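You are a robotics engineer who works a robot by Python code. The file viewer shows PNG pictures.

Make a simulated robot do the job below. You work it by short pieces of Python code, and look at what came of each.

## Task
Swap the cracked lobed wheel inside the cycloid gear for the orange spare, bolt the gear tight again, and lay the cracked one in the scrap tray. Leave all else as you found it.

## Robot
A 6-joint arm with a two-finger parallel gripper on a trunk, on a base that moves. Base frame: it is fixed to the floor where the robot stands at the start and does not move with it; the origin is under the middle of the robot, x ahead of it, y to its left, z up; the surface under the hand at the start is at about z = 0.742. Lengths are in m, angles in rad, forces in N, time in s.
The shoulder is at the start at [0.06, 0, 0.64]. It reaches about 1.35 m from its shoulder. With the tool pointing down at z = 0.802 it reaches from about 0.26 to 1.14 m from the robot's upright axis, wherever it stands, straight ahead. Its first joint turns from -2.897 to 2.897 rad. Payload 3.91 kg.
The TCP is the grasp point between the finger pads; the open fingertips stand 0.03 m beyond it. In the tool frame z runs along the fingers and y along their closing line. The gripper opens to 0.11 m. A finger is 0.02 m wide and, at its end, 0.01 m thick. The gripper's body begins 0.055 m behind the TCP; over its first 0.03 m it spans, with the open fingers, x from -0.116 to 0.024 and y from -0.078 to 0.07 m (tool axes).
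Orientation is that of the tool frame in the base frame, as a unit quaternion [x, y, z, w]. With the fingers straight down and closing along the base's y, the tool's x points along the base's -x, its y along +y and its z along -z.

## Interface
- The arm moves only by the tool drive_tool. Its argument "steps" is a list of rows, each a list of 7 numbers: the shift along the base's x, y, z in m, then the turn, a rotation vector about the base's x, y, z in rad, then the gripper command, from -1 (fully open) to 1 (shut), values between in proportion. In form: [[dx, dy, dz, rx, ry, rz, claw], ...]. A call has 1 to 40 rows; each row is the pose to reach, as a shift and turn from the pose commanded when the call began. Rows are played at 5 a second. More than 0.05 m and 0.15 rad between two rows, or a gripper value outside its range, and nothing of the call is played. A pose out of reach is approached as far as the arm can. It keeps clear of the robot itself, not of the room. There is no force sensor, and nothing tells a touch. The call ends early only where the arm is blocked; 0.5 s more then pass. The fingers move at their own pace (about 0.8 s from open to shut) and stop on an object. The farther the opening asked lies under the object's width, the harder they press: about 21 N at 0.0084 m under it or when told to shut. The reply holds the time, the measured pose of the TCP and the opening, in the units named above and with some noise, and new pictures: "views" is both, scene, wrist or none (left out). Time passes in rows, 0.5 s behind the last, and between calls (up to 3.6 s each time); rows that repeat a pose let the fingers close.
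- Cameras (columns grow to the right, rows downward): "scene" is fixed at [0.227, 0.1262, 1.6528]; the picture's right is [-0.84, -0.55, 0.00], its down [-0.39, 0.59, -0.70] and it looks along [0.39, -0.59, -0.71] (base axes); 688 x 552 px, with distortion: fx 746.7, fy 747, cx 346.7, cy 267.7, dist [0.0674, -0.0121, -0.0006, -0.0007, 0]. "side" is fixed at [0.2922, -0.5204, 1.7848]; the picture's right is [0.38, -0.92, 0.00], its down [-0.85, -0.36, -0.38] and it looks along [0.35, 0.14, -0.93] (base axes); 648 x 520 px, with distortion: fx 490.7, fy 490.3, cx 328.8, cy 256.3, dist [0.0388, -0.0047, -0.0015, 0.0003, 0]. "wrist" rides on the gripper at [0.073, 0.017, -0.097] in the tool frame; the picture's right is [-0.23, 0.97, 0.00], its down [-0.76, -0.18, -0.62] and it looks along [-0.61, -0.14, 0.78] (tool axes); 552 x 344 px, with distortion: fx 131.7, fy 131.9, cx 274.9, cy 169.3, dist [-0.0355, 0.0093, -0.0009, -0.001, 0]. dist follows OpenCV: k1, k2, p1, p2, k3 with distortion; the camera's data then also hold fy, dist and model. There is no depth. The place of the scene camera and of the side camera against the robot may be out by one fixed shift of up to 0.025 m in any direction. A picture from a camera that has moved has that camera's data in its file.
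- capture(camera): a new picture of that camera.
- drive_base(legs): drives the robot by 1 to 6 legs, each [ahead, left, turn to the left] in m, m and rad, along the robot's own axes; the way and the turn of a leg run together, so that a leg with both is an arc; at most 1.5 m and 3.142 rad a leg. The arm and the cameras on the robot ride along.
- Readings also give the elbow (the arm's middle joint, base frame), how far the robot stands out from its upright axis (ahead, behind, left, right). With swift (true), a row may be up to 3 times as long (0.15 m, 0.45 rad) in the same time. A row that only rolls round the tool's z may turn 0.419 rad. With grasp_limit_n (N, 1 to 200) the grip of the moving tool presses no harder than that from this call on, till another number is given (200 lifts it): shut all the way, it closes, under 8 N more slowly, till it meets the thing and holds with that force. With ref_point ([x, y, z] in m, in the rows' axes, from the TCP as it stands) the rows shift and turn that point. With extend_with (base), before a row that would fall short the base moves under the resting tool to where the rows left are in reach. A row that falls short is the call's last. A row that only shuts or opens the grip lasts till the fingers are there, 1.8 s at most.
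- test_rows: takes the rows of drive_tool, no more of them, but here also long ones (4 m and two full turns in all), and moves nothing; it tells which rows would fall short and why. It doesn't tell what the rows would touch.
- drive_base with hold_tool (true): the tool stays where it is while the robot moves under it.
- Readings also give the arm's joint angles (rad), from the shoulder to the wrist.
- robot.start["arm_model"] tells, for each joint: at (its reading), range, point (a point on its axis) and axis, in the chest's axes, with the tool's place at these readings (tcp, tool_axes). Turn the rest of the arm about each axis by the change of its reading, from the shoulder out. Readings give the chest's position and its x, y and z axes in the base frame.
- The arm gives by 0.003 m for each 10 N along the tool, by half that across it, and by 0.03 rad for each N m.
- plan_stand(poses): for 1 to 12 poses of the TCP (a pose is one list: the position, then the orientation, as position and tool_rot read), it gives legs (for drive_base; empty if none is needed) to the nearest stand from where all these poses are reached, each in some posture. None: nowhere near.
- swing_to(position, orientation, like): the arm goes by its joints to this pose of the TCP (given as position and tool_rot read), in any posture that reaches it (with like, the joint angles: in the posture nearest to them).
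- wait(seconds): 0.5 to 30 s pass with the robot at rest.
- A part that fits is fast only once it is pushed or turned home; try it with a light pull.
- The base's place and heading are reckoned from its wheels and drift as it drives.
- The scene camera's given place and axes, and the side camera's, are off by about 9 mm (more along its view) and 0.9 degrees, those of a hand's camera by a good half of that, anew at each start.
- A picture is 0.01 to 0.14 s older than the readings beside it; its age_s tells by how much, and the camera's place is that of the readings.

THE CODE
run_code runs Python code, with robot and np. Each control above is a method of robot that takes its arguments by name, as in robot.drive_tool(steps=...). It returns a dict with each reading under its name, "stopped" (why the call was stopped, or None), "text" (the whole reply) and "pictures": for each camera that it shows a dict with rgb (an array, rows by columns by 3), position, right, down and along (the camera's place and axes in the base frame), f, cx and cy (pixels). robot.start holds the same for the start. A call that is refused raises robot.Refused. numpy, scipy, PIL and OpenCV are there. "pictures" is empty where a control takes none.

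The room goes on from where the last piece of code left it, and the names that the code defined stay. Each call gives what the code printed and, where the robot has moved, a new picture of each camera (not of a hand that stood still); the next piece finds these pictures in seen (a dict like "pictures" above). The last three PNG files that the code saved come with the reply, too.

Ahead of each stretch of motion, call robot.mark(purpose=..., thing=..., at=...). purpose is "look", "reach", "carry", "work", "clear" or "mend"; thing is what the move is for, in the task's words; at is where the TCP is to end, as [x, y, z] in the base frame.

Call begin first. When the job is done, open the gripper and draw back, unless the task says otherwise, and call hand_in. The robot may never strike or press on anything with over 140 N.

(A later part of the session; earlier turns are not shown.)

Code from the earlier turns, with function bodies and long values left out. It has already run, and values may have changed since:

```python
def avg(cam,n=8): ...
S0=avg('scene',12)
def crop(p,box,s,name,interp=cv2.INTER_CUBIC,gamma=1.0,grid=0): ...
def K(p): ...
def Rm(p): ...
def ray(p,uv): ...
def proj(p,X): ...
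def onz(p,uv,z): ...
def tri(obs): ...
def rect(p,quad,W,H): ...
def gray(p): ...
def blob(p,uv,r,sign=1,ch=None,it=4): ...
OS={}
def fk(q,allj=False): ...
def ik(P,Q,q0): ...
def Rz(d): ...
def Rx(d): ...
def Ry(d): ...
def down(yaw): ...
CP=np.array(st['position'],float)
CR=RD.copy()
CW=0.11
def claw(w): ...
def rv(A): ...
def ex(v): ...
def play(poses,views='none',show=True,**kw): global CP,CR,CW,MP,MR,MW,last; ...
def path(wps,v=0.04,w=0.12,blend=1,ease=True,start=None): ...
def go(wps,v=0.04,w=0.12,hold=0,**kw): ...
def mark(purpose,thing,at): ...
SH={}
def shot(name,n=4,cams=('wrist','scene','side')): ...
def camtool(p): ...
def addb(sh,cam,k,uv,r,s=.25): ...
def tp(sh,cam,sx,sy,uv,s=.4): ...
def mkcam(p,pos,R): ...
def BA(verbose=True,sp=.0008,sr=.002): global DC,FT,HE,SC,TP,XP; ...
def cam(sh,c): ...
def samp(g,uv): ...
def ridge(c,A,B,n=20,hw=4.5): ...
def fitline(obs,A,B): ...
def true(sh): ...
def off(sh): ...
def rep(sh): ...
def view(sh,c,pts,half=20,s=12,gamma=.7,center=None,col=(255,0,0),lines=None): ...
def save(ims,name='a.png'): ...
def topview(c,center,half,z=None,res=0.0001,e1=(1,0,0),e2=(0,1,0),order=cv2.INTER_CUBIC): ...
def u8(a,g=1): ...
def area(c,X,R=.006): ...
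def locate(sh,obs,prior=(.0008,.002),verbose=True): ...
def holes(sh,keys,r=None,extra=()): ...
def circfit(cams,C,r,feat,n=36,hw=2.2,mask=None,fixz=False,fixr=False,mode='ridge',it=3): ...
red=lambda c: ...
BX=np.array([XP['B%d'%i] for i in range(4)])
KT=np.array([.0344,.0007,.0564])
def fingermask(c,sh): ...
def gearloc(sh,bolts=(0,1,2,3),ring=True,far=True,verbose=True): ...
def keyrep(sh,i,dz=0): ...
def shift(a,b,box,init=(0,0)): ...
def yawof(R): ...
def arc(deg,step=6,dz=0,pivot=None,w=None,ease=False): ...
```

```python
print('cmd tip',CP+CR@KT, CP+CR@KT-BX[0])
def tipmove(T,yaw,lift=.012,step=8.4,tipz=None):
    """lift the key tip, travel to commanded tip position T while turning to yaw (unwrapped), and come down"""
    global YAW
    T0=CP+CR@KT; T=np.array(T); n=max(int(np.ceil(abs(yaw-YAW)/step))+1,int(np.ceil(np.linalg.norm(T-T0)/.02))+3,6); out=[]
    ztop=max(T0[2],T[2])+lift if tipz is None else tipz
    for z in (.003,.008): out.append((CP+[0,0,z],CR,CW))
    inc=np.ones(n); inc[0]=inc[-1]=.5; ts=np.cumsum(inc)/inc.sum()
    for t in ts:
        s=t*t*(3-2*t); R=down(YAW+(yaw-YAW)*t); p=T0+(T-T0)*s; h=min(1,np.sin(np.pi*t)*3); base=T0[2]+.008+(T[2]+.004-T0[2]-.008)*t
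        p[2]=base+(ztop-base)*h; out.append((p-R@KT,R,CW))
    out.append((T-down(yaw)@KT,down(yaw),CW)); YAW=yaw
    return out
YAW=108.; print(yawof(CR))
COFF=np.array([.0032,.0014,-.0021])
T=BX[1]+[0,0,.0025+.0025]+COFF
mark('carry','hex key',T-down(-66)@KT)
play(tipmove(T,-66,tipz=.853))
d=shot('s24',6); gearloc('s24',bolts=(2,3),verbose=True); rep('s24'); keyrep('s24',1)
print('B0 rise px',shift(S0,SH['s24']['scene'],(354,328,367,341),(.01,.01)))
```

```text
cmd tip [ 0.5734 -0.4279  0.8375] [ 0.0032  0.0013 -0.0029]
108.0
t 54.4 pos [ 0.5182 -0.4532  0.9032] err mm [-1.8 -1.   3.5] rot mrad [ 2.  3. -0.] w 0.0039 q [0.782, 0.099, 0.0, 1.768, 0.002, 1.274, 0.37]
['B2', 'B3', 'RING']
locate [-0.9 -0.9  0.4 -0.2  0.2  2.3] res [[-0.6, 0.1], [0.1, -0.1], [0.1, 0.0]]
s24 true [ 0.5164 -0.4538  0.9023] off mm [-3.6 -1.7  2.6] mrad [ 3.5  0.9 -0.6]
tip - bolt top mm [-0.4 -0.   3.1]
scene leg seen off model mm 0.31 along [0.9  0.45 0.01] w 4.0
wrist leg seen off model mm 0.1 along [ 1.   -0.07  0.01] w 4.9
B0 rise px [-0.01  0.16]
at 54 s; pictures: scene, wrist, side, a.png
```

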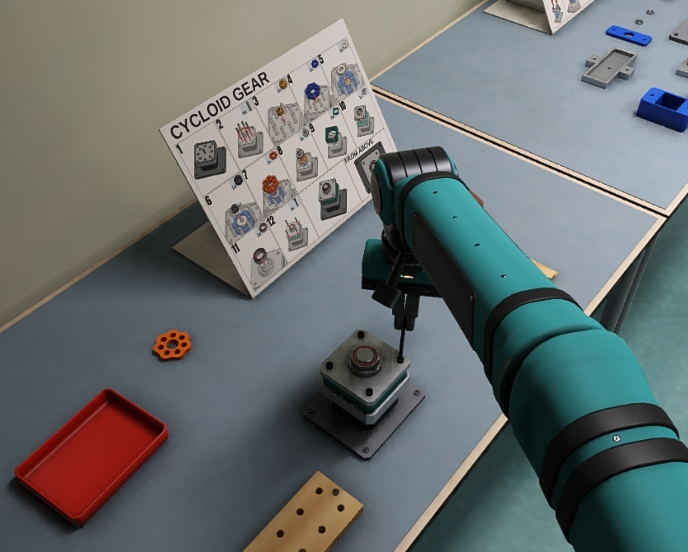

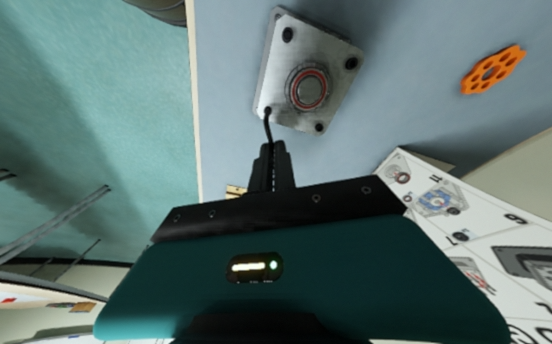

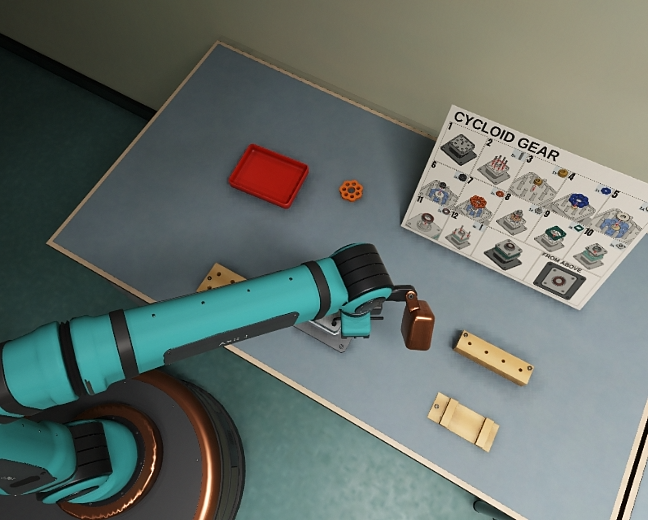

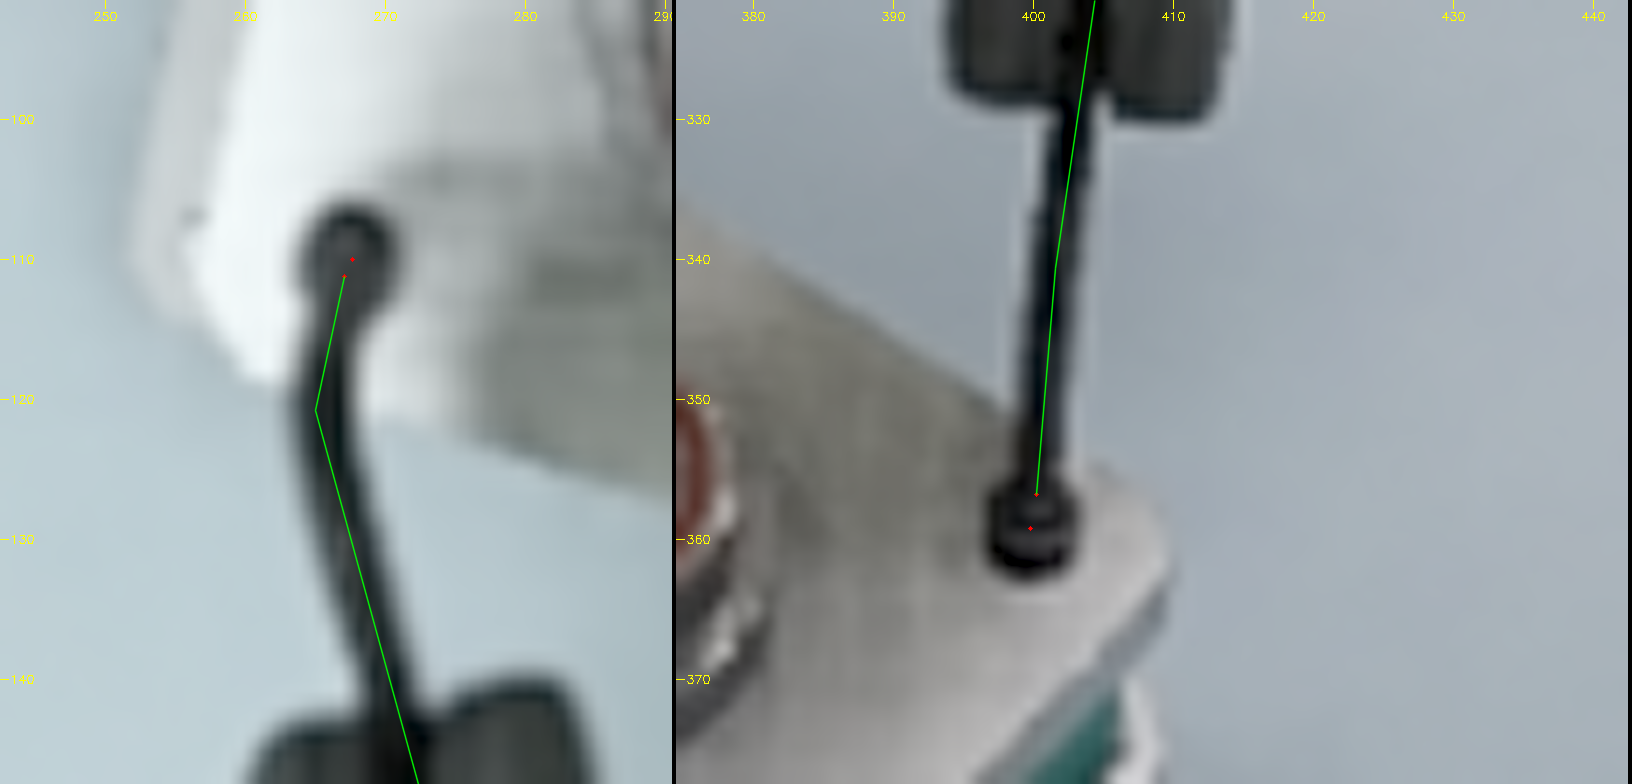

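```python
for k in ('s0','s2','s3','s6','s12','s24'):
    g=gray(SH[k]['scene']); print(k,g[329:341,360:362].mean(1).round(0), blob(SH[k]['scene'],(360.5,334.5),5))
c=cam('s24','wrist'); b=blob(c,proj(c,BX[0])[0],5.5); print(b,proj(c,[BX[0],BX[0]+[0,0,.001]]))
save([crop(SH[k]['scene'],(351,325,371,345),22,None,gamma=.55,grid=5) for k in ('s2','s12','s24')])
```

```text
s0 [149. 165.  42.   3.   8.  19.  36.  22.   1.  39. 128. 154.] [360.5291 334.5926]
s2 [81. 73. 15.  1.  3.  5. 19. 13.  0. 16. 64. 83.] [360.3503 334.6425]
s3 [147. 165.  42.   1.   8.  20.  36.  21.   1.  38. 127. 152.] [360.5346 334.5937]
s6 [81. 97. 21.  1.  2.  3. 14. 13.  1. 14. 55. 71.] [360.2981 334.8422]
s12 [103. 144.  35.   1.   4.  11.  31.  20.   0.  28.  99. 123.] [360.5015 334.6704]
s24 [102.  76.  15.   0.   1.   3.  12.   2.   2.  30.  61.  73.] [360.5014 334.5109]
[318.8006 126.8217] [[318.8824 126.5688]
 [319.0926 126.8503]]
at 54 s; pictures: a.png
```

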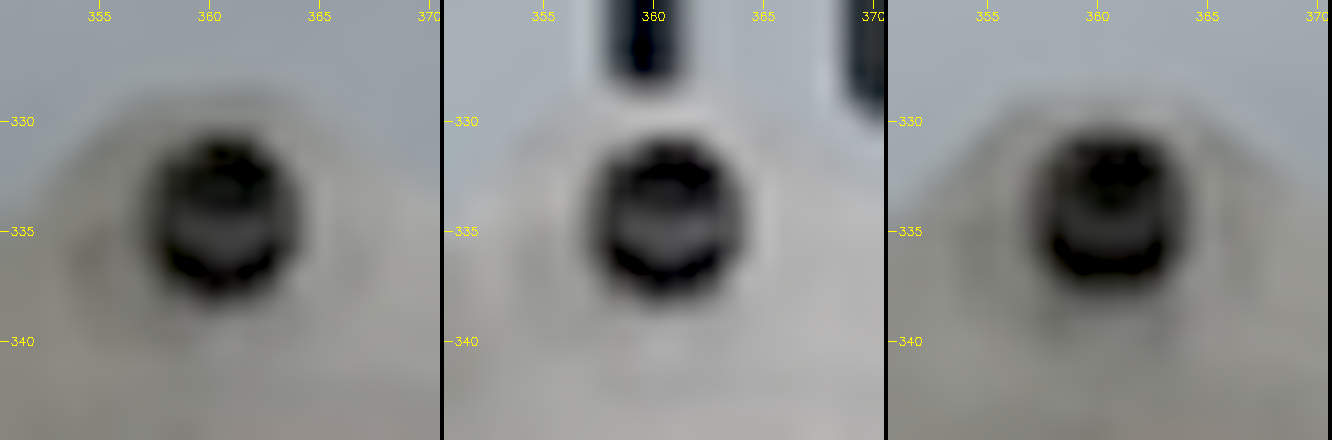

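```python
mark('work','bolts',CP+[0,0,-.006])
go([(CP+[.0002,0,-.0062],None,None,.0025)])
d=shot('s25',3,('wrist','scene')); gearloc('s25',bolts=(2,3),verbose=False); rep('s25'); keyrep('s25',1)
```

```text
t 55.6 pos [ 0.5188 -0.4532  0.8955] err mm [-1.4 -1.   2. ] rot mrad [ 4. -1. -3.] w 0.0039 q [0.782, 0.101, 0.0, 1.778, 0.003, 1.262, 0.372]
s25 true [ 0.5163 -0.4544  0.8962] off mm [-3.9 -2.2  2.7] mrad [ 2.2  0.3 -2.8]
tip - bolt top mm [-0.4 -0.7 -3.1]
scene leg seen off model mm 0.47 along [0.9  0.44 0.01] w 4.0
wrist leg seen off model mm 0.29 along [ 1.   -0.07  0.01] w 5.2
at 56 s; pictures: scene, wrist, side, a.png
```

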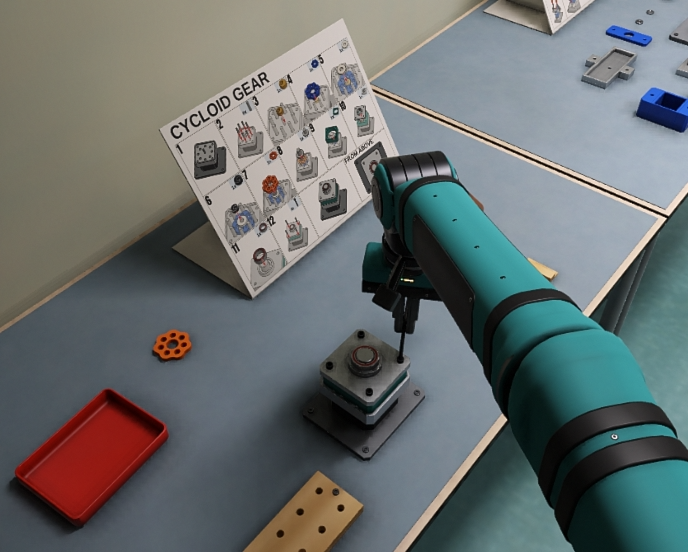

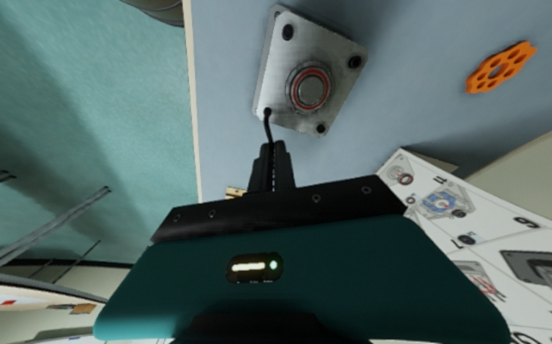

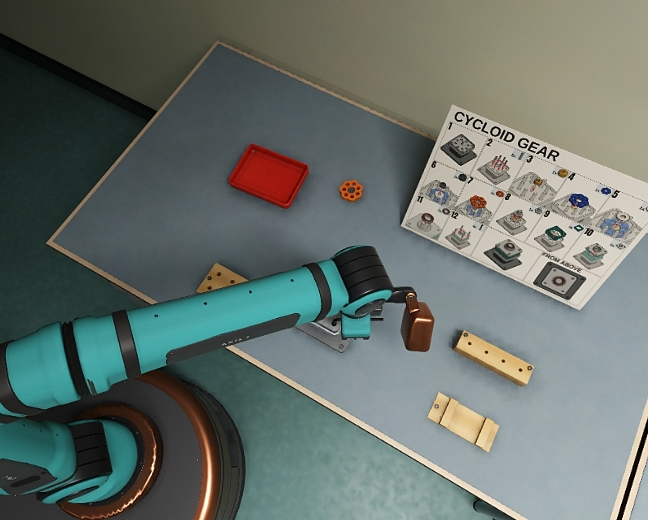

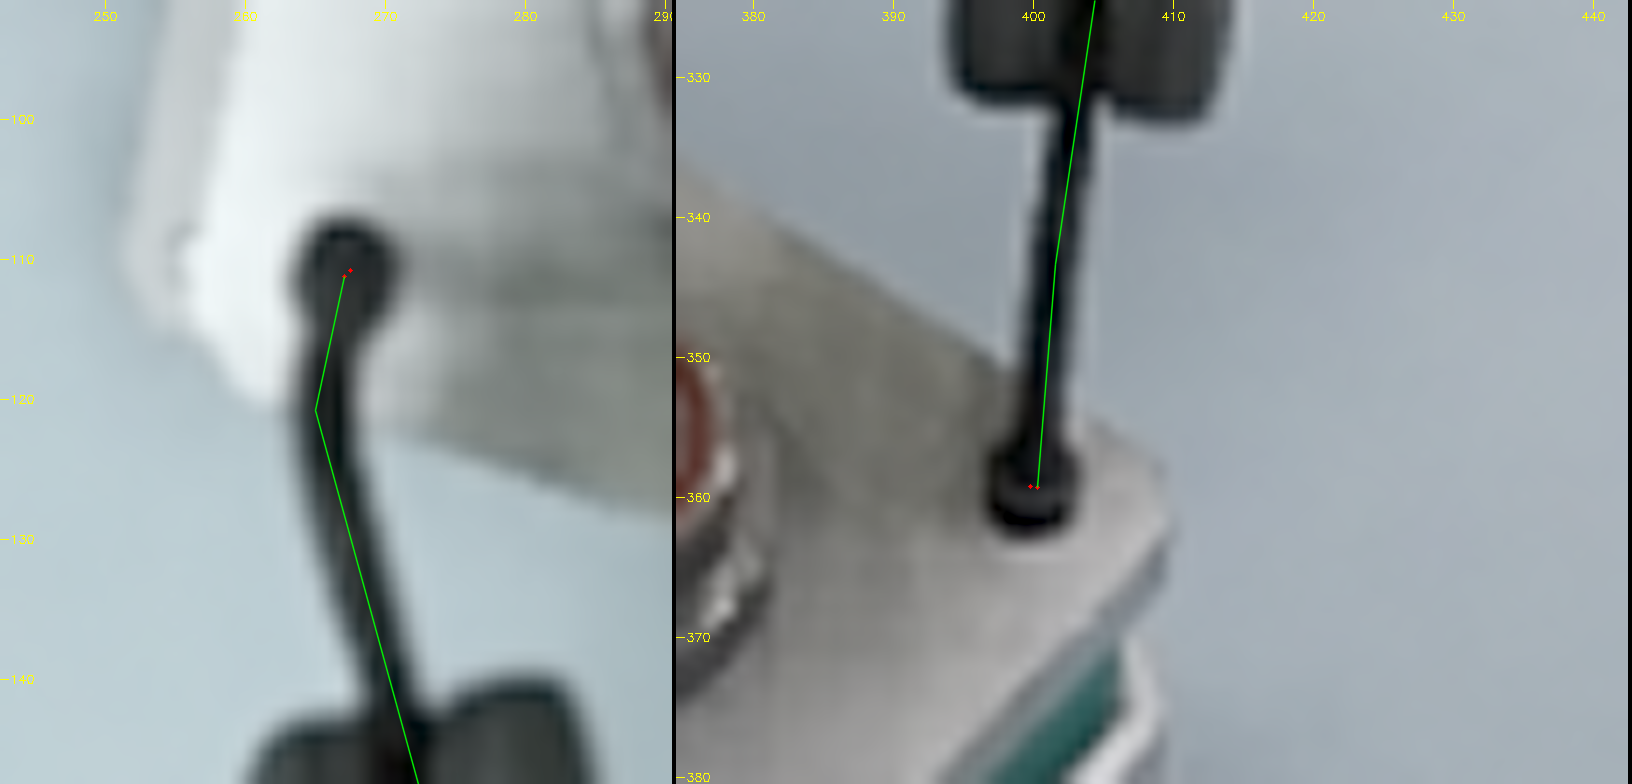

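```python
def quick(name):
    d=shot(name,1,('wrist',)); P,R=camtool(d['wrist']); e=rv(R@CR.T)*1e3; e2=rv(MR@CR.T)*1e3
    print('   yaw',round(YAW),'cam off',((P-CP)*1e3).round(1),'rot(tool axes)',(CR.T@e).round(0),'mean yaw err',round((e[2]+e2[2])/2,1),'q1+q7',round(np.degrees(-(last['joint angles'][0]+last['joint angles'][6]))-YAW,2),'w',MW)
def turn(deg,step=8,dz=0,name='q'):
    global YAW
    play(arc(deg,step,dz),show=False); YAW+=deg; quick(name)
quick('q')
turn(8,4,-.0008)
for a in (12,20,25): turn(a,6)
turn(115,8,.0006)
d=shot('s26',3,('wrist','scene')); gearloc('s26',bolts=(2,3),verbose=False); rep('s26'); keyrep('s26',1)
```

```text
yaw -66 cam off [-3.7 -0.8  2.4] rot(tool axes) [-1.  2.  4.] mean yaw err -3.4 q1+q7 -0.12 w 0.0039
   yaw -58 cam off [-3.5 -1.5  2.3] rot(tool axes) [-1. -1.  6.] mean yaw err -5.3 q1+q7 -0.33 w 0.0039
   yaw -46 cam off [-2.9 -1.8  2.9] rot(tool axes) [-0.  2.  6.] mean yaw err -4.3 q1+q7 -0.12 w 0.0039
   yaw -26 cam off [-1.8 -0.9  2.7] rot(tool axes) [-2.  2.  2.] mean yaw err -0.9 q1+q7 0.05 w 0.0039
   yaw -1 cam off [-1.8 -1.5  2.4] rot(tool axes) [ 1. -1. -0.] mean yaw err 0.8 q1+q7 0.08 w 0.0039
   yaw 114 cam off [-4.   0.1  2. ] rot(tool axes) [ 2. -1. -0.] mean yaw err 0.9 q1+q7 0.08 w 0.0039
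s26 true [ 0.4899 -0.3901  0.8951] off mm [-3.6 -1.4  1.8] mrad [ 1.5 -1.3  0.5]
tip - bolt top mm [-0.1  0.1 -4.2]
scene leg seen off model mm 0.65 along [ 0.89  0.46 -0.01] w 5.8
wrist leg seen off model mm -0.13 along [-1.    0.07  0.01] w 5.3
at 64 s; pictures: scene, wrist, side, a.png
```

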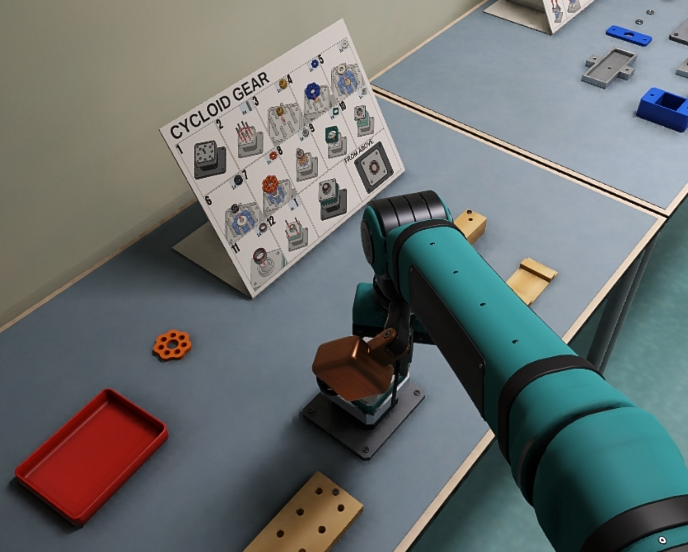

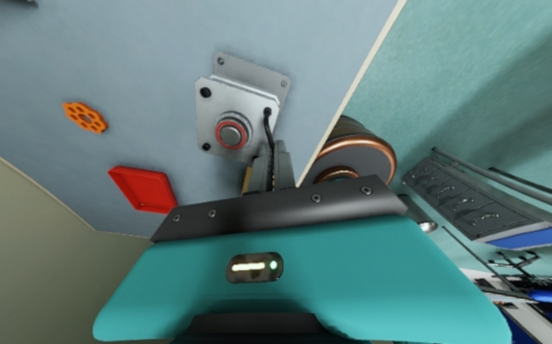

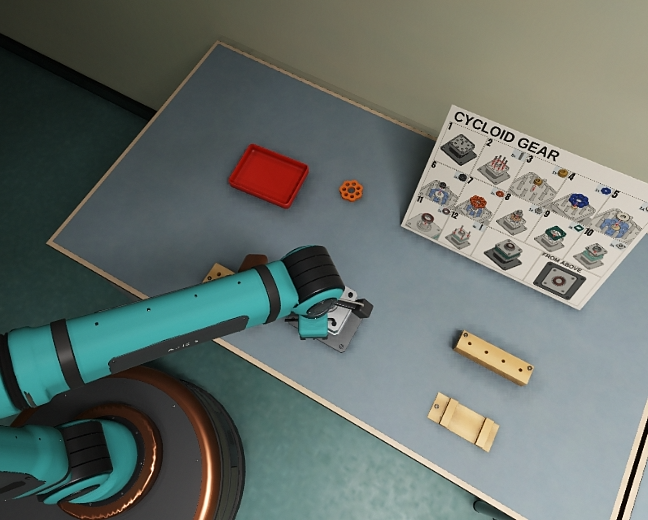

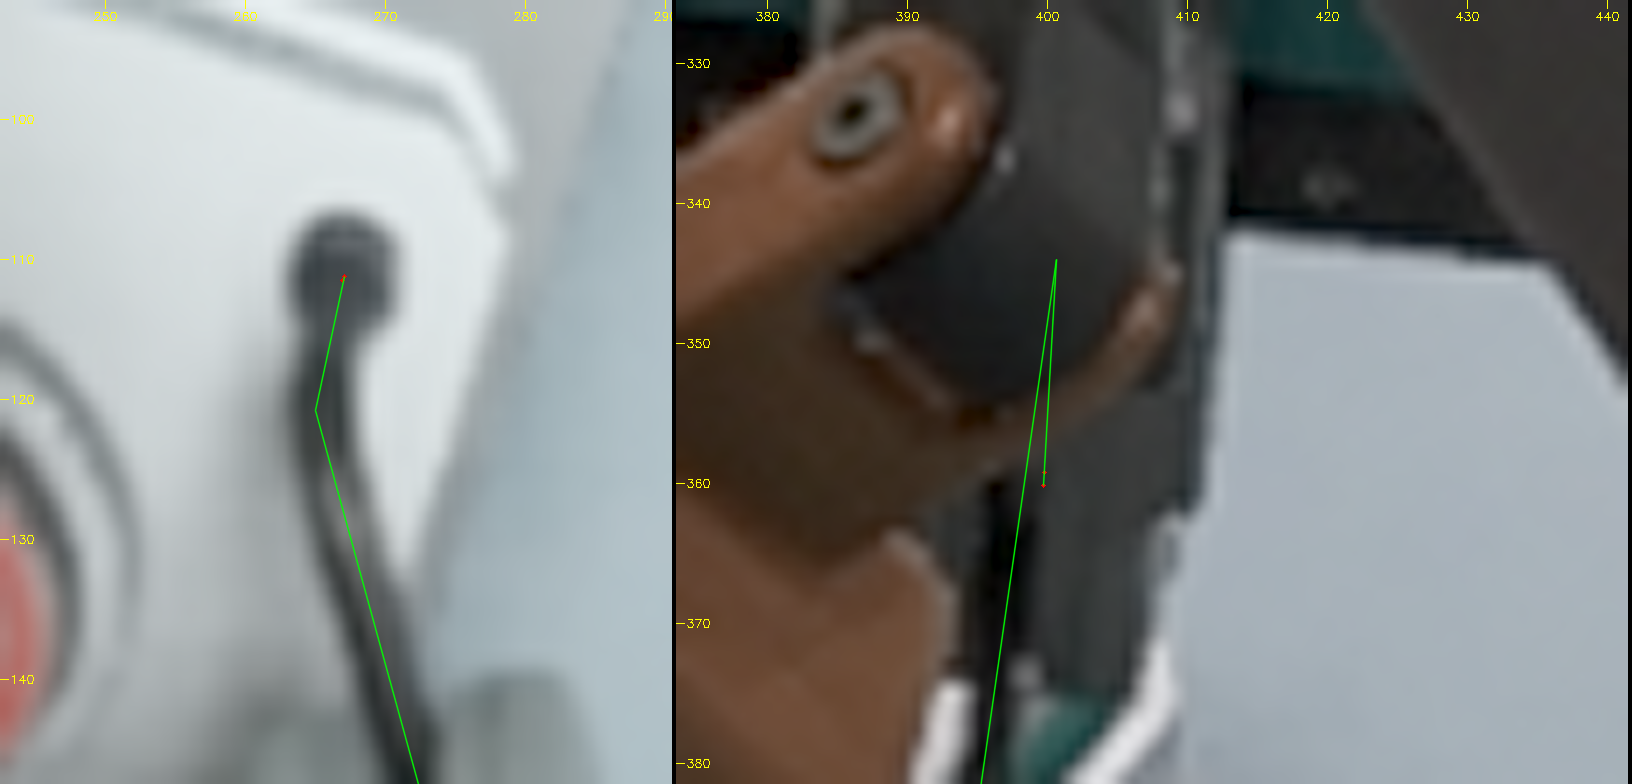

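```python
print('cmd tip rel',(CP+CR@KT-BX[1])*1e3)
COFF=np.array([.0033,.0016,-.0023])
T=BX[2]+[0,0,.0025+.002]+COFF
mark('carry','hex key',T-down(-66)@KT)
play(tipmove(T,-66,tipz=.853))
d=shot('s27',4,('wrist','scene')); gearloc('s27',bolts=(0,1,3),verbose=True); rep('s27'); keyrep('s27',2)
```

```text
cmd tip rel [ 3.4  1.4 -3.5]
t 69.1 pos [ 0.5266 -0.3855  0.9008] err mm [-0.9 -0.3  1.9] rot mrad [4. 2. 6.] w 0.0039 q [0.693, 0.035, 0.0, 1.843, 0.002, 1.264, 0.456]
['B3', 'RING']
locate [-2.   0.1 -0.3 -0.   0.4  0. ] res [[-0.0, -0.0], [-0.0, -0.0]]
s27 true [ 0.525  -0.3866  0.9007] off mm [-2.5 -1.4  1.8] mrad [3.2 4.  4.5]
tip - bolt top mm [0.5 0.4 1.6]
scene leg seen off model mm 0.35 along [0.86 0.51 0.01] w 4.5
wrist leg seen off model mm 0.08 along [ 1.   -0.06  0.01] w 5.0
at 69 s; pictures: scene, wrist, side, a.png
```

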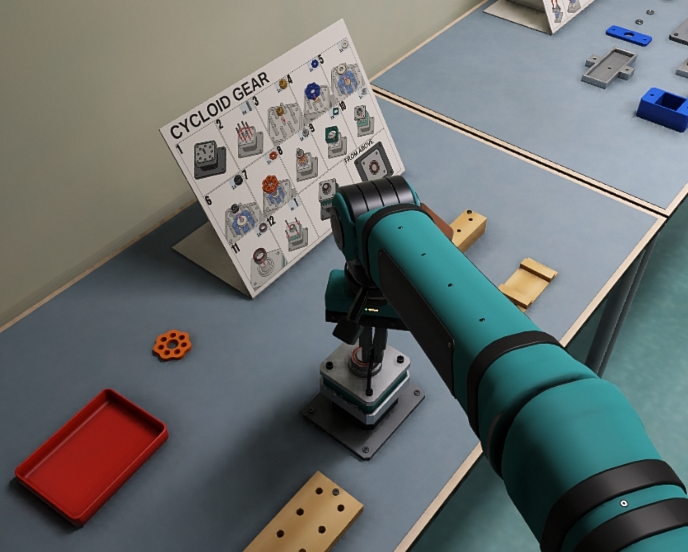

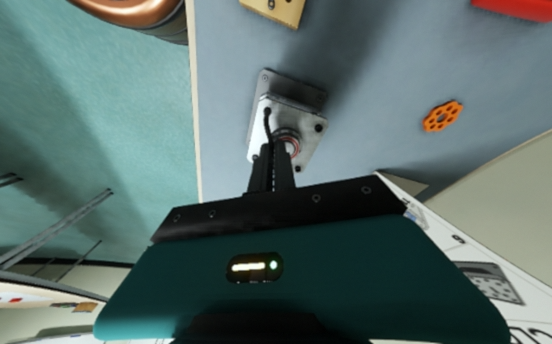

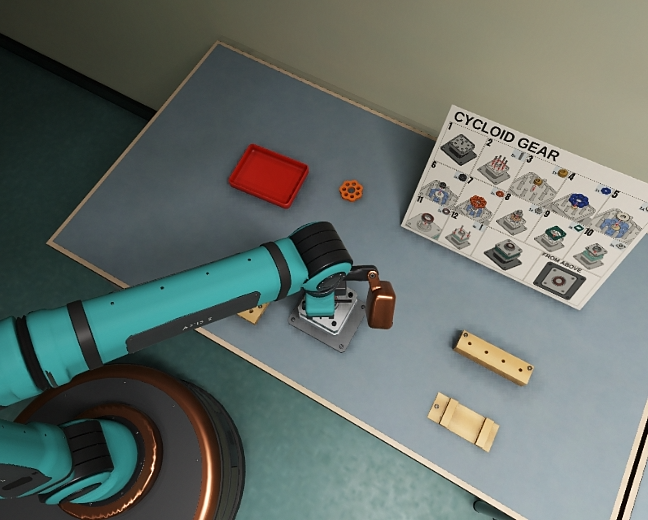

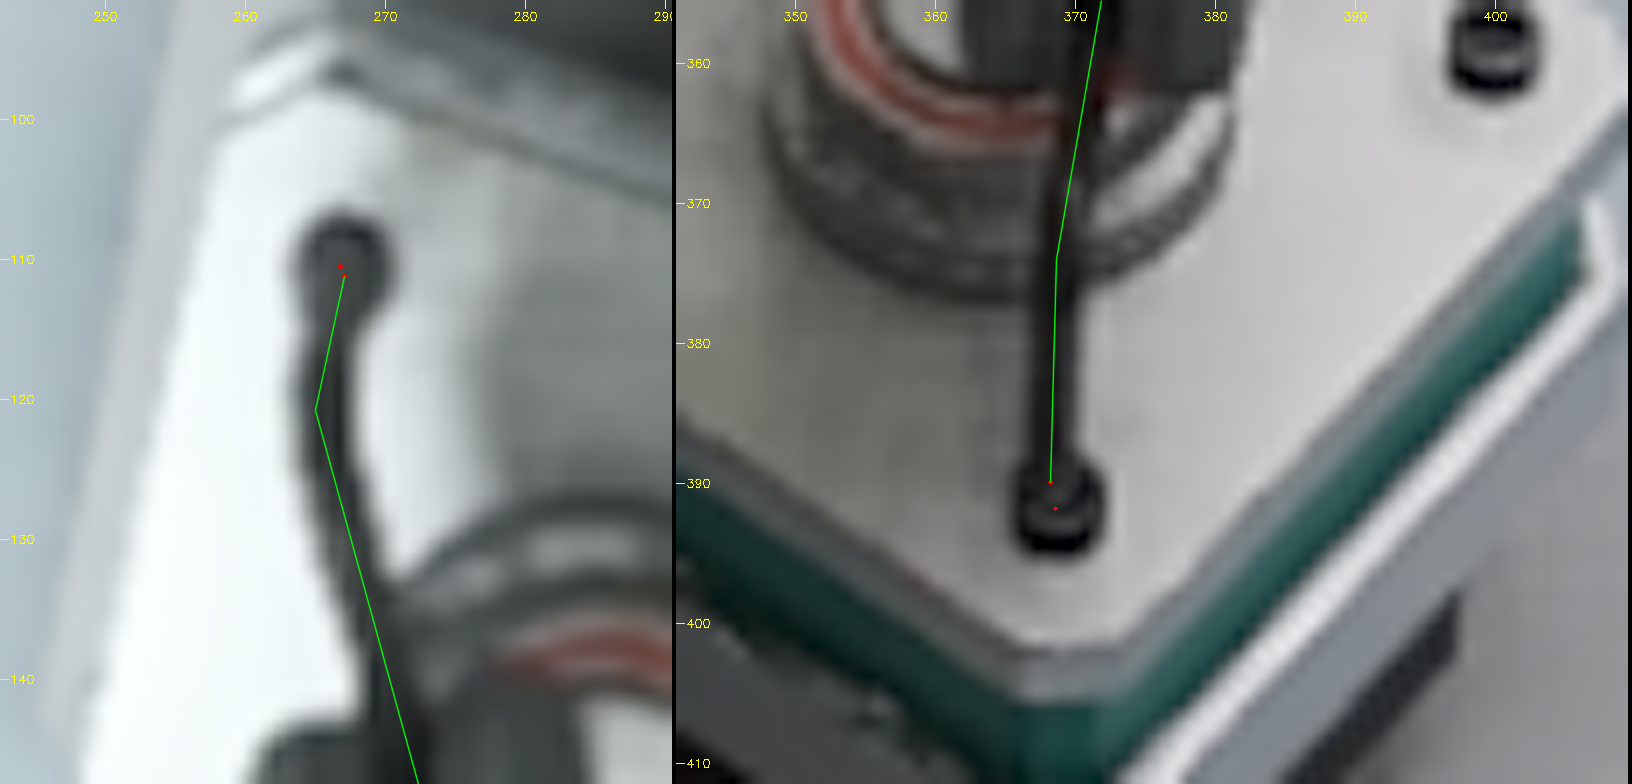

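```python
mark('work','bolts',CP+[0,0,-.006])
go([(CP+[-.0005,0,-.0062],None,None,.0025)])
d=shot('s28',3,('wrist','scene')); gearloc('s28',bolts=(0,1,3),verbose=False); rep('s28'); keyrep('s28',2); quick('q')
tip=(true('s28')[0]+true('s28')[1]@KT-BX[2])[2]-.0025
if tip<-.002:
    for a in (15,20,25): turn(a,6)
    turn(120,8,.0006)
    d=shot('s29',3,('wrist','scene')); gearloc('s29',bolts=(0,1,3),verbose=False); rep('s29'); keyrep('s29',2)
```

```text
t 70.3 pos [ 0.5252 -0.3851  0.8939] err mm [-1.8  0.1  1.2] rot mrad [3. 1. 4.] w 0.0039 q [0.695, 0.038, 0.0, 1.854, 0.003, 1.251, 0.452]
s28 true [ 0.5245 -0.388   0.8939] off mm [-2.5 -2.8  1.1] mrad [3.3 1.2 2.6]
tip - bolt top mm [ 0.2 -1.  -5.2]
scene leg seen off model mm 0.53 along [0.86 0.5  0.01] w 4.7
wrist leg seen off model mm 0.32 along [ 1.   -0.07  0.01] w 5.2
   yaw -66 cam off [-2.1 -3.2  1.4] rot(tool axes) [-0.  3. -3.] mean yaw err 3.4 q1+q7 0.28 w 0.0039
   yaw -51 cam off [-2.6 -0.5  2.8] rot(tool axes) [ 7. -6.  4.] mean yaw err -3.4 q1+q7 -0.17 w 0.0039
   yaw -31 cam off [-2.8 -2.7  2.2] rot(tool axes) [ 1. -5.  3.] mean yaw err -3.3 q1+q7 0.0 w 0.0039
   yaw -6 cam off [-1.6 -1.5  3.3] rot(tool axes) [ 3. -5.  4.] mean yaw err -2.8 q1+q7 -0.19 w 0.0039
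   yaw 114 cam off [-3.1 -0.8  1.9] rot(tool axes) [ 6. -7.  3.] mean yaw err -3.0 q1+q7 -0.04 w 0.0039
s29 true [ 0.4973 -0.3239  0.8955] off mm [-3.  -2.1  2.1] mrad [ 8.6 -2.5 -3.3]
tip - bolt top mm [-0.2 -0.1 -4. ]
scene leg seen off model mm -4.28 along [ 0.86  0.52 -0.  ] w 3.8
wrist leg seen off model mm -0.19 along [-1.    0.07  0.01] w 5.3
at 78 s; pictures: scene, wrist, side, a.png
```

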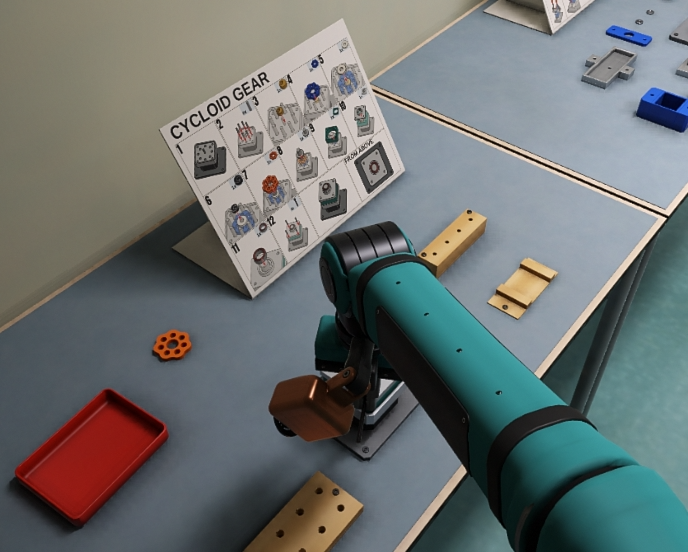

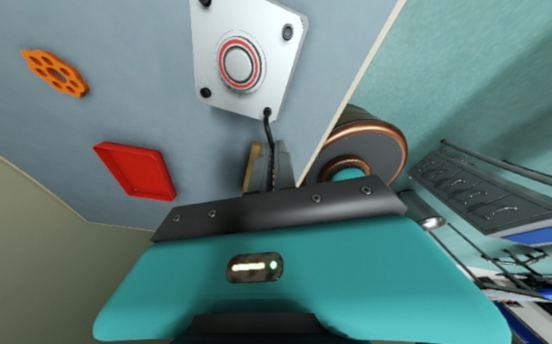

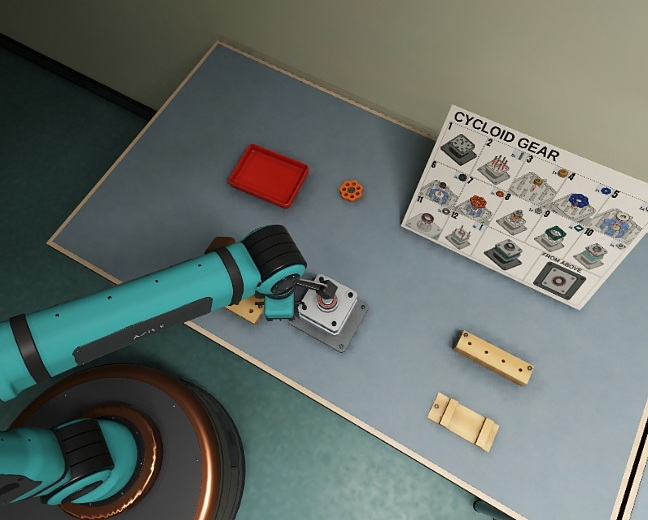

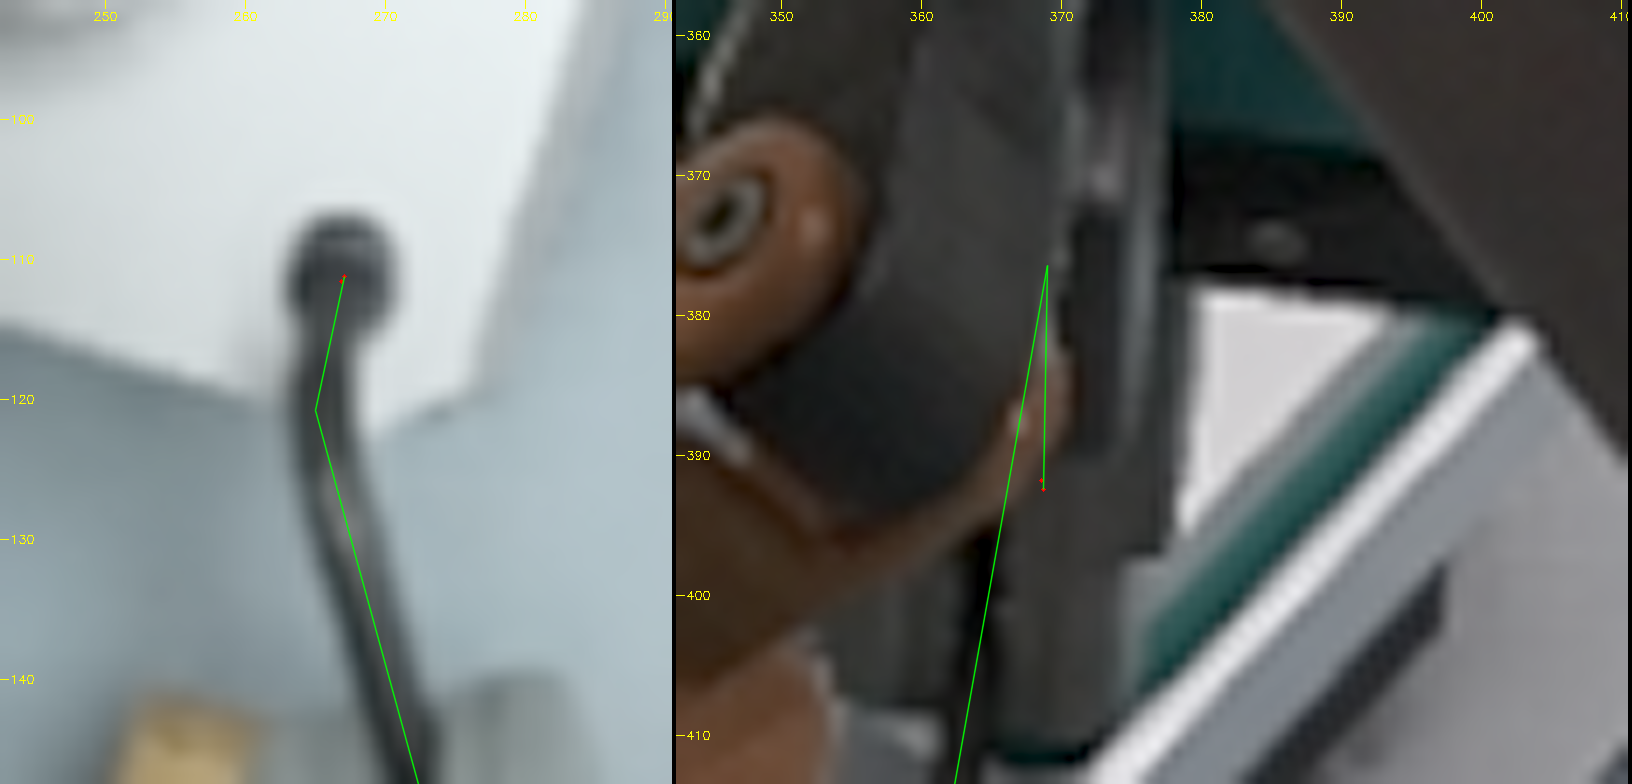

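```python
COFF=np.array([.0030,.0017,-.0021])
T=BX[3]+[0,0,.0025+.002]+COFF
mark('carry','hex key',T-down(-66)@KT)
play(tipmove(T,-66,tipz=.854))
d=shot('s30',4,('wrist','scene')); gearloc('s30',bolts=(0,1,2),verbose=True); rep('s30'); keyrep('s30',3)
for i,k in ((1,'B1'),(2,'B2')):
    print(k,blob(d['scene'],OS[k],5)-OS[k])
```

```text
t 83.3 pos [ 0.5919 -0.3943  0.8999] err mm [-2.1 -1.7  0.8] rot mrad [1. 4. 1.] w 0.0039 q [0.637, 0.129, 0.0, 1.735, -0.002, 1.276, 0.515]
['B1', 'B2', 'RING']
locate [-1.4  0.2  0.1  0.4 -0.1 -0.3] res [[0.2, -0.2], [0.0, -0.1], [-0.1, 0.1]]
s30 true [ 0.5909 -0.3952  0.8997] off mm [-3.1 -2.6  0.6] mrad [ 0.5  2.8 -1.2]
tip - bolt top mm [-0.2 -0.9  0.5]
scene leg seen off model mm -0.27 along [0.81 0.58 0.01] w 4.0
wrist leg seen off model mm -0.08 along [ 1.   -0.07  0.01] w 5.0
B1 [ 0.0015 -0.2653]
B2 [-0.0163 -0.136 ]
at 83 s; pictures: scene, wrist, side, a.png
```

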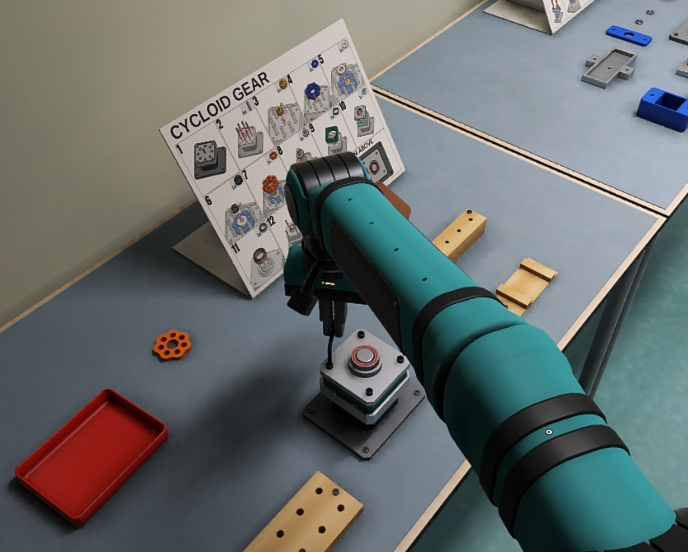

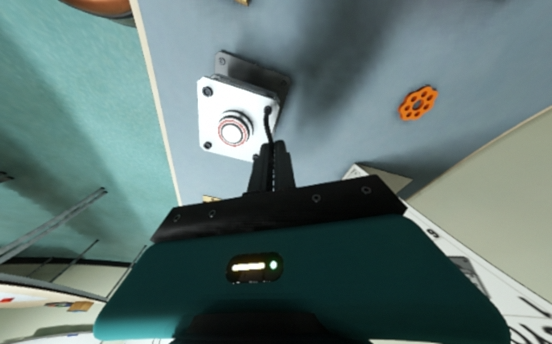

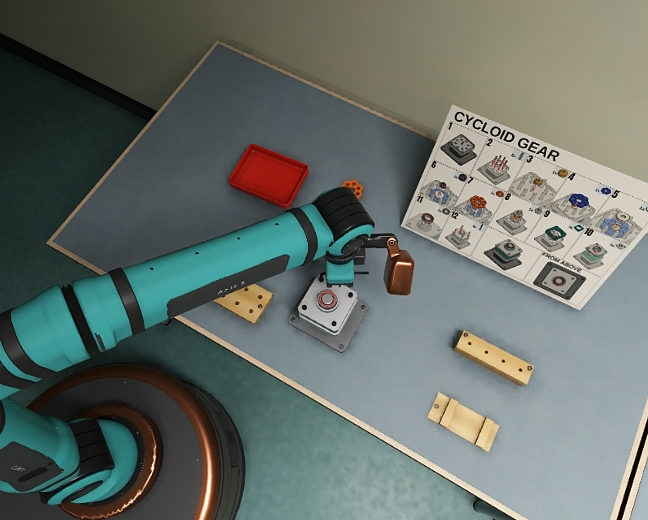

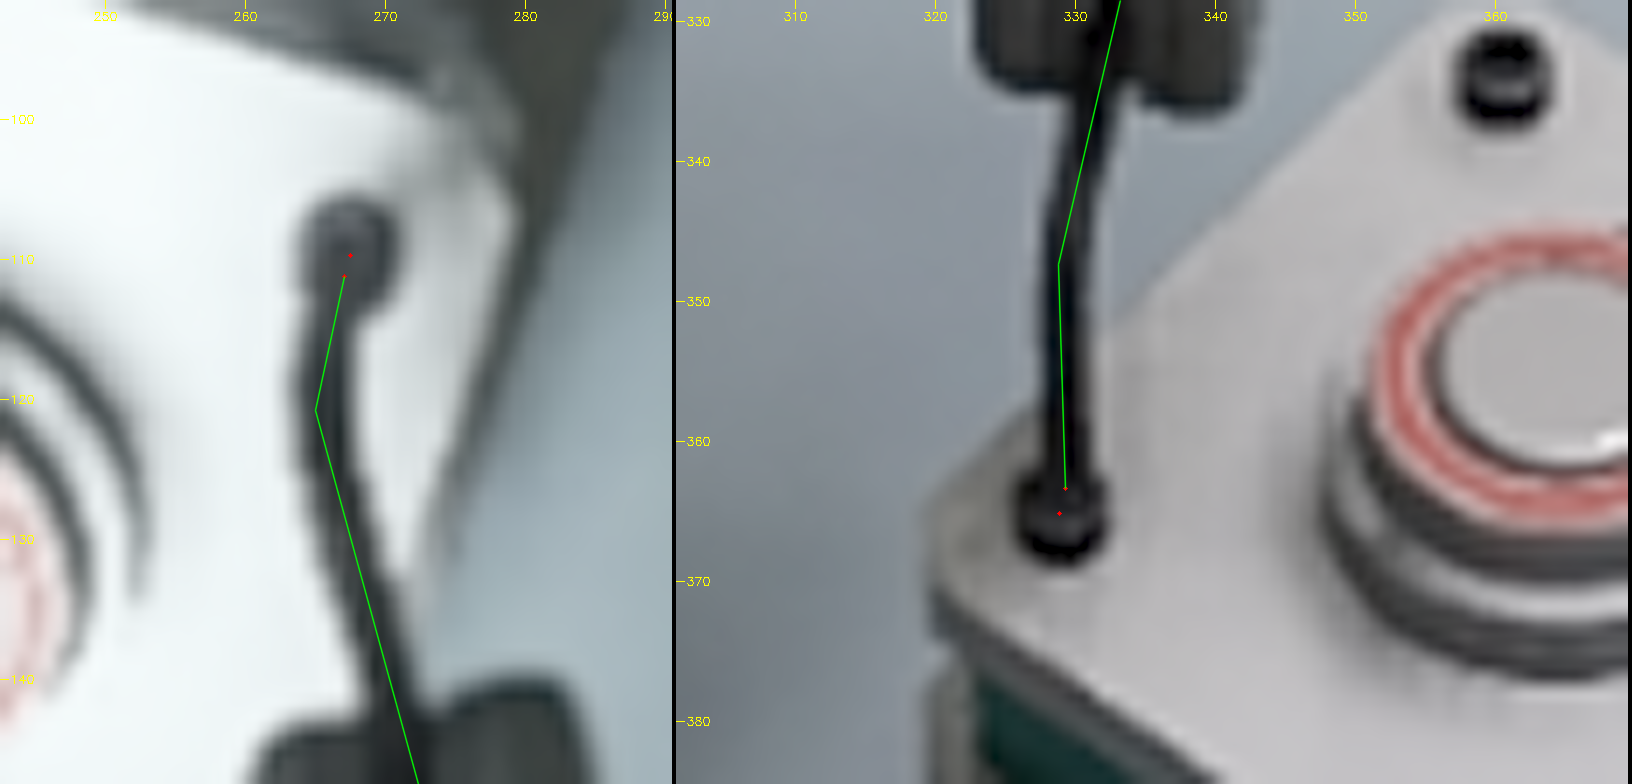

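```python
mark('work','bolts',CP+[0,0,-.005])
P0=CP+[.0003,.0011,0]
play([(P0,CR,0),(P0+[0,0,-.002],CR,0),(P0+[0,0,-.004],CR,0),(P0+[0,0,-.0052],CR,0)])
d=shot('s31',3,('wrist','scene')); gearloc('s31',bolts=(0,1,2),verbose=False); rep('s31'); keyrep('s31',3); quick('q')
tip=(true('s31')[0]+true('s31')[1]@KT-BX[3])[2]-.0025
if tip<-.002:
    turn(60,6)
    turn(120,8,.0006)
    d=shot('s32',3,('wrist','scene')); gearloc('s32',bolts=(0,1,2),verbose=False); rep('s32'); keyrep('s32',3)
```

```text
t 84.2 pos [ 0.5921 -0.392   0.8984] err mm [-2.2 -0.5  4.5] rot mrad [3. 5. 1.] w 0.0039 q [0.635, 0.129, 0.0, 1.738, 0.0, 1.276, 0.515]
s31 true [ 0.5914 -0.393   0.8983] off mm [-2.9 -1.5  4.4] mrad [ 2.8  4.2 -1.7]
tip - bolt top mm [ 0.3  1.4 -0.8]
scene leg seen off model mm -0.2 along [0.81 0.58 0.01] w 4.3
wrist leg seen off model mm 0.1 along [ 1.   -0.07  0.  ] w 5.4
   yaw -66 cam off [-2.7 -1.2  4.5] rot(tool axes) [3. 4. 2.] mean yaw err -0.2 q1+q7 0.11 w 0.0039
at 84 s; pictures: scene, wrist, side, a.png
```

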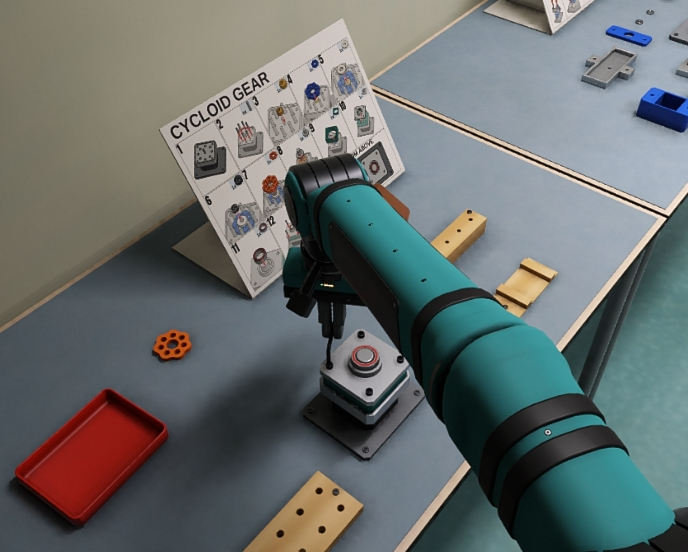

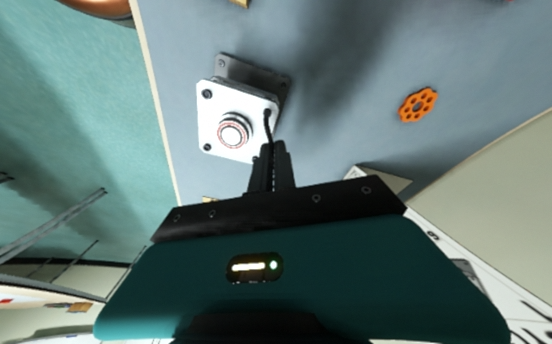

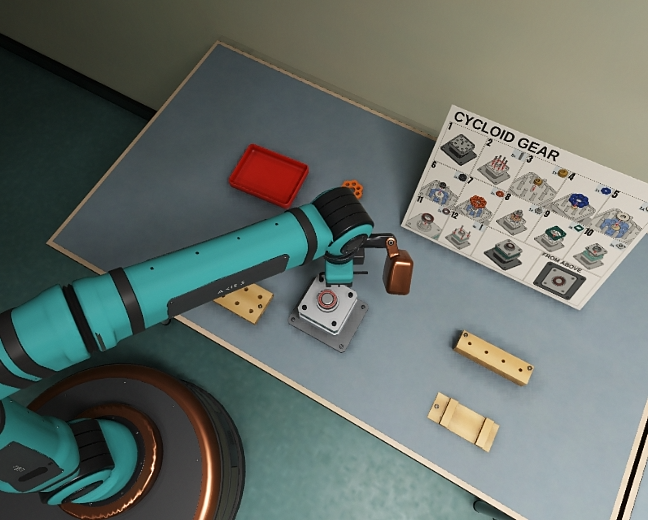

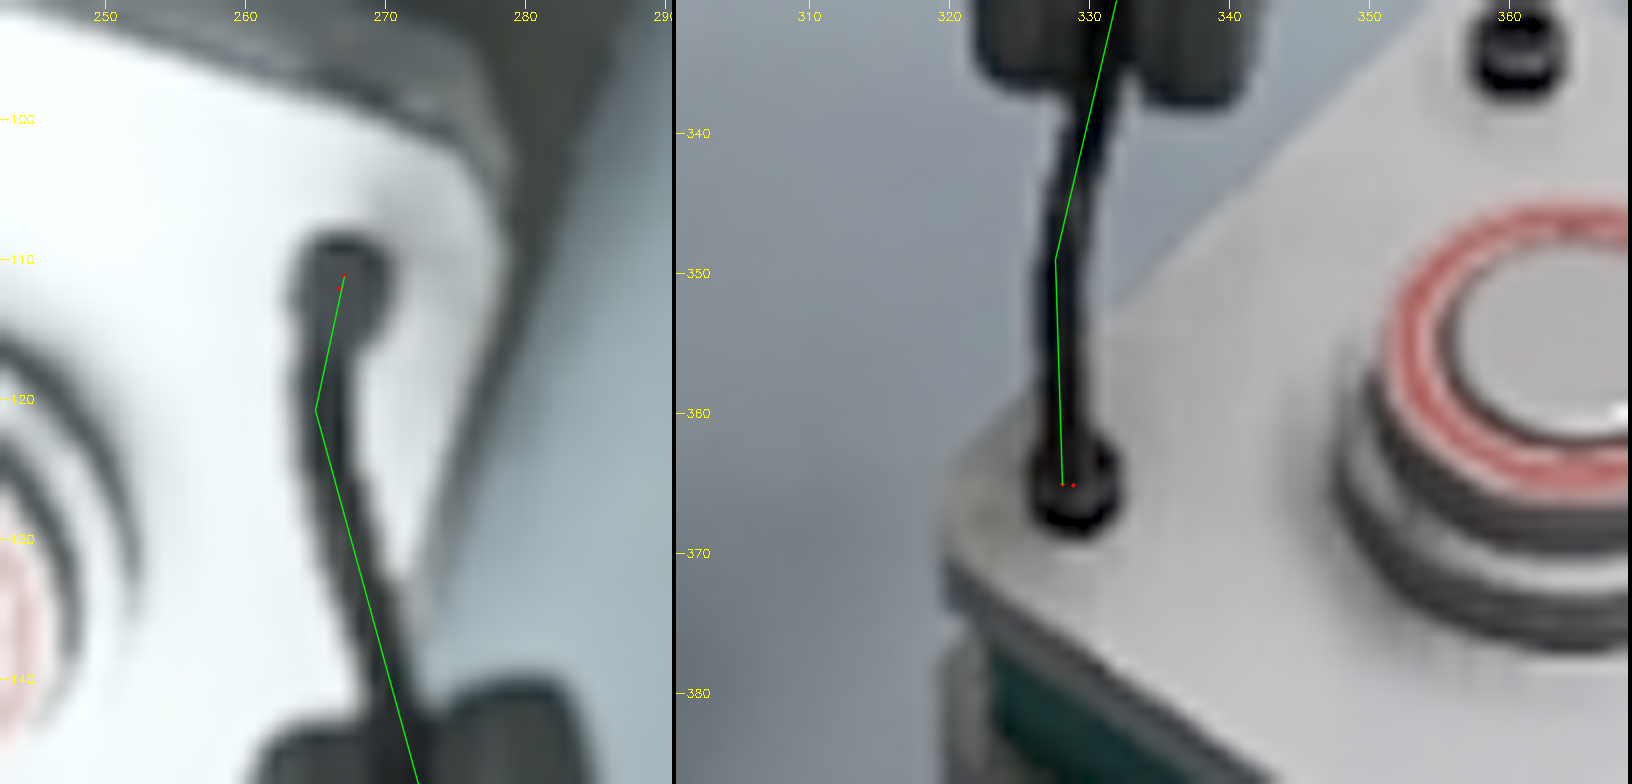

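```python
mark('mend','bolts',CP+[0,-.0013,0])
P0=CP+[-.0002,-.0012,0]
play([(CP+[0,0,.003],CR,0),(P0+[0,0,.004],CR,0),(P0+[0,0,.003],CR,0),(P0+[0,0,.001],CR,0),(P0+[0,0,-.0006],CR,0)])
d=shot('s31',3,('wrist','scene')); gearloc('s31',bolts=(0,1,2),verbose=False); rep('s31'); keyrep('s31',3); quick('q')
tip=(true('s31')[0]+true('s31')[1]@KT-BX[3])[2]-.0025
if tip<-.002:
    mark('work','bolts',CP)
    turn(60,6)
    turn(120,8,.0006)
    d=shot('s32',3,('wrist','scene')); gearloc('s32',bolts=(0,1,2),verbose=False); rep('s32'); keyrep('s32',3)
```

```text
t 85.4 pos [ 0.5922 -0.3935  0.8958] err mm [-1.9 -0.8  2.5] rot mrad [ 1.  2. -0.] w 0.0039 q [0.639, 0.129, 0.0, 1.74, 0.0, 1.272, 0.515]
s31 true [ 0.591  -0.3948  0.8968] off mm [-3.  -2.2  3.4] mrad [ 0.7  4.7 -1.4]
tip - bolt top mm [-0.1 -0.5 -2.4]
scene leg seen off model mm 0.15 along [0.81 0.58 0.  ] w 4.2
wrist leg seen off model mm 0.03 along [ 1.   -0.07  0.  ] w 5.1
   yaw -66 cam off [-4.  -2.9  4. ] rot(tool axes) [5. 2. 1.] mean yaw err -0.7 q1+q7 -0.12 w 0.0039
   yaw -6 cam off [-2.6 -1.   1.3] rot(tool axes) [5. 5. 1.] mean yaw err -1.2 q1+q7 -0.02 w 0.0039
   yaw 114 cam off [-2.2 -0.7  2.1] rot(tool axes) [-1.  2. -1.] mean yaw err 1.1 q1+q7 0.08 w 0.0039
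s32 true [ 0.5646 -0.3304  0.8948] off mm [-2.7 -1.2  0.8] mrad [-0.6  0.1  0.6]
tip - bolt top mm [ 0.4  0.4 -4.4]
scene leg seen off model mm 3.76 along [ 0.8   0.6  -0.01] w 4.6
wrist leg seen off model mm 0.33 along [-1.    0.07  0.01] w 5.3
at 91 s; pictures: scene, wrist, side, a.png
```

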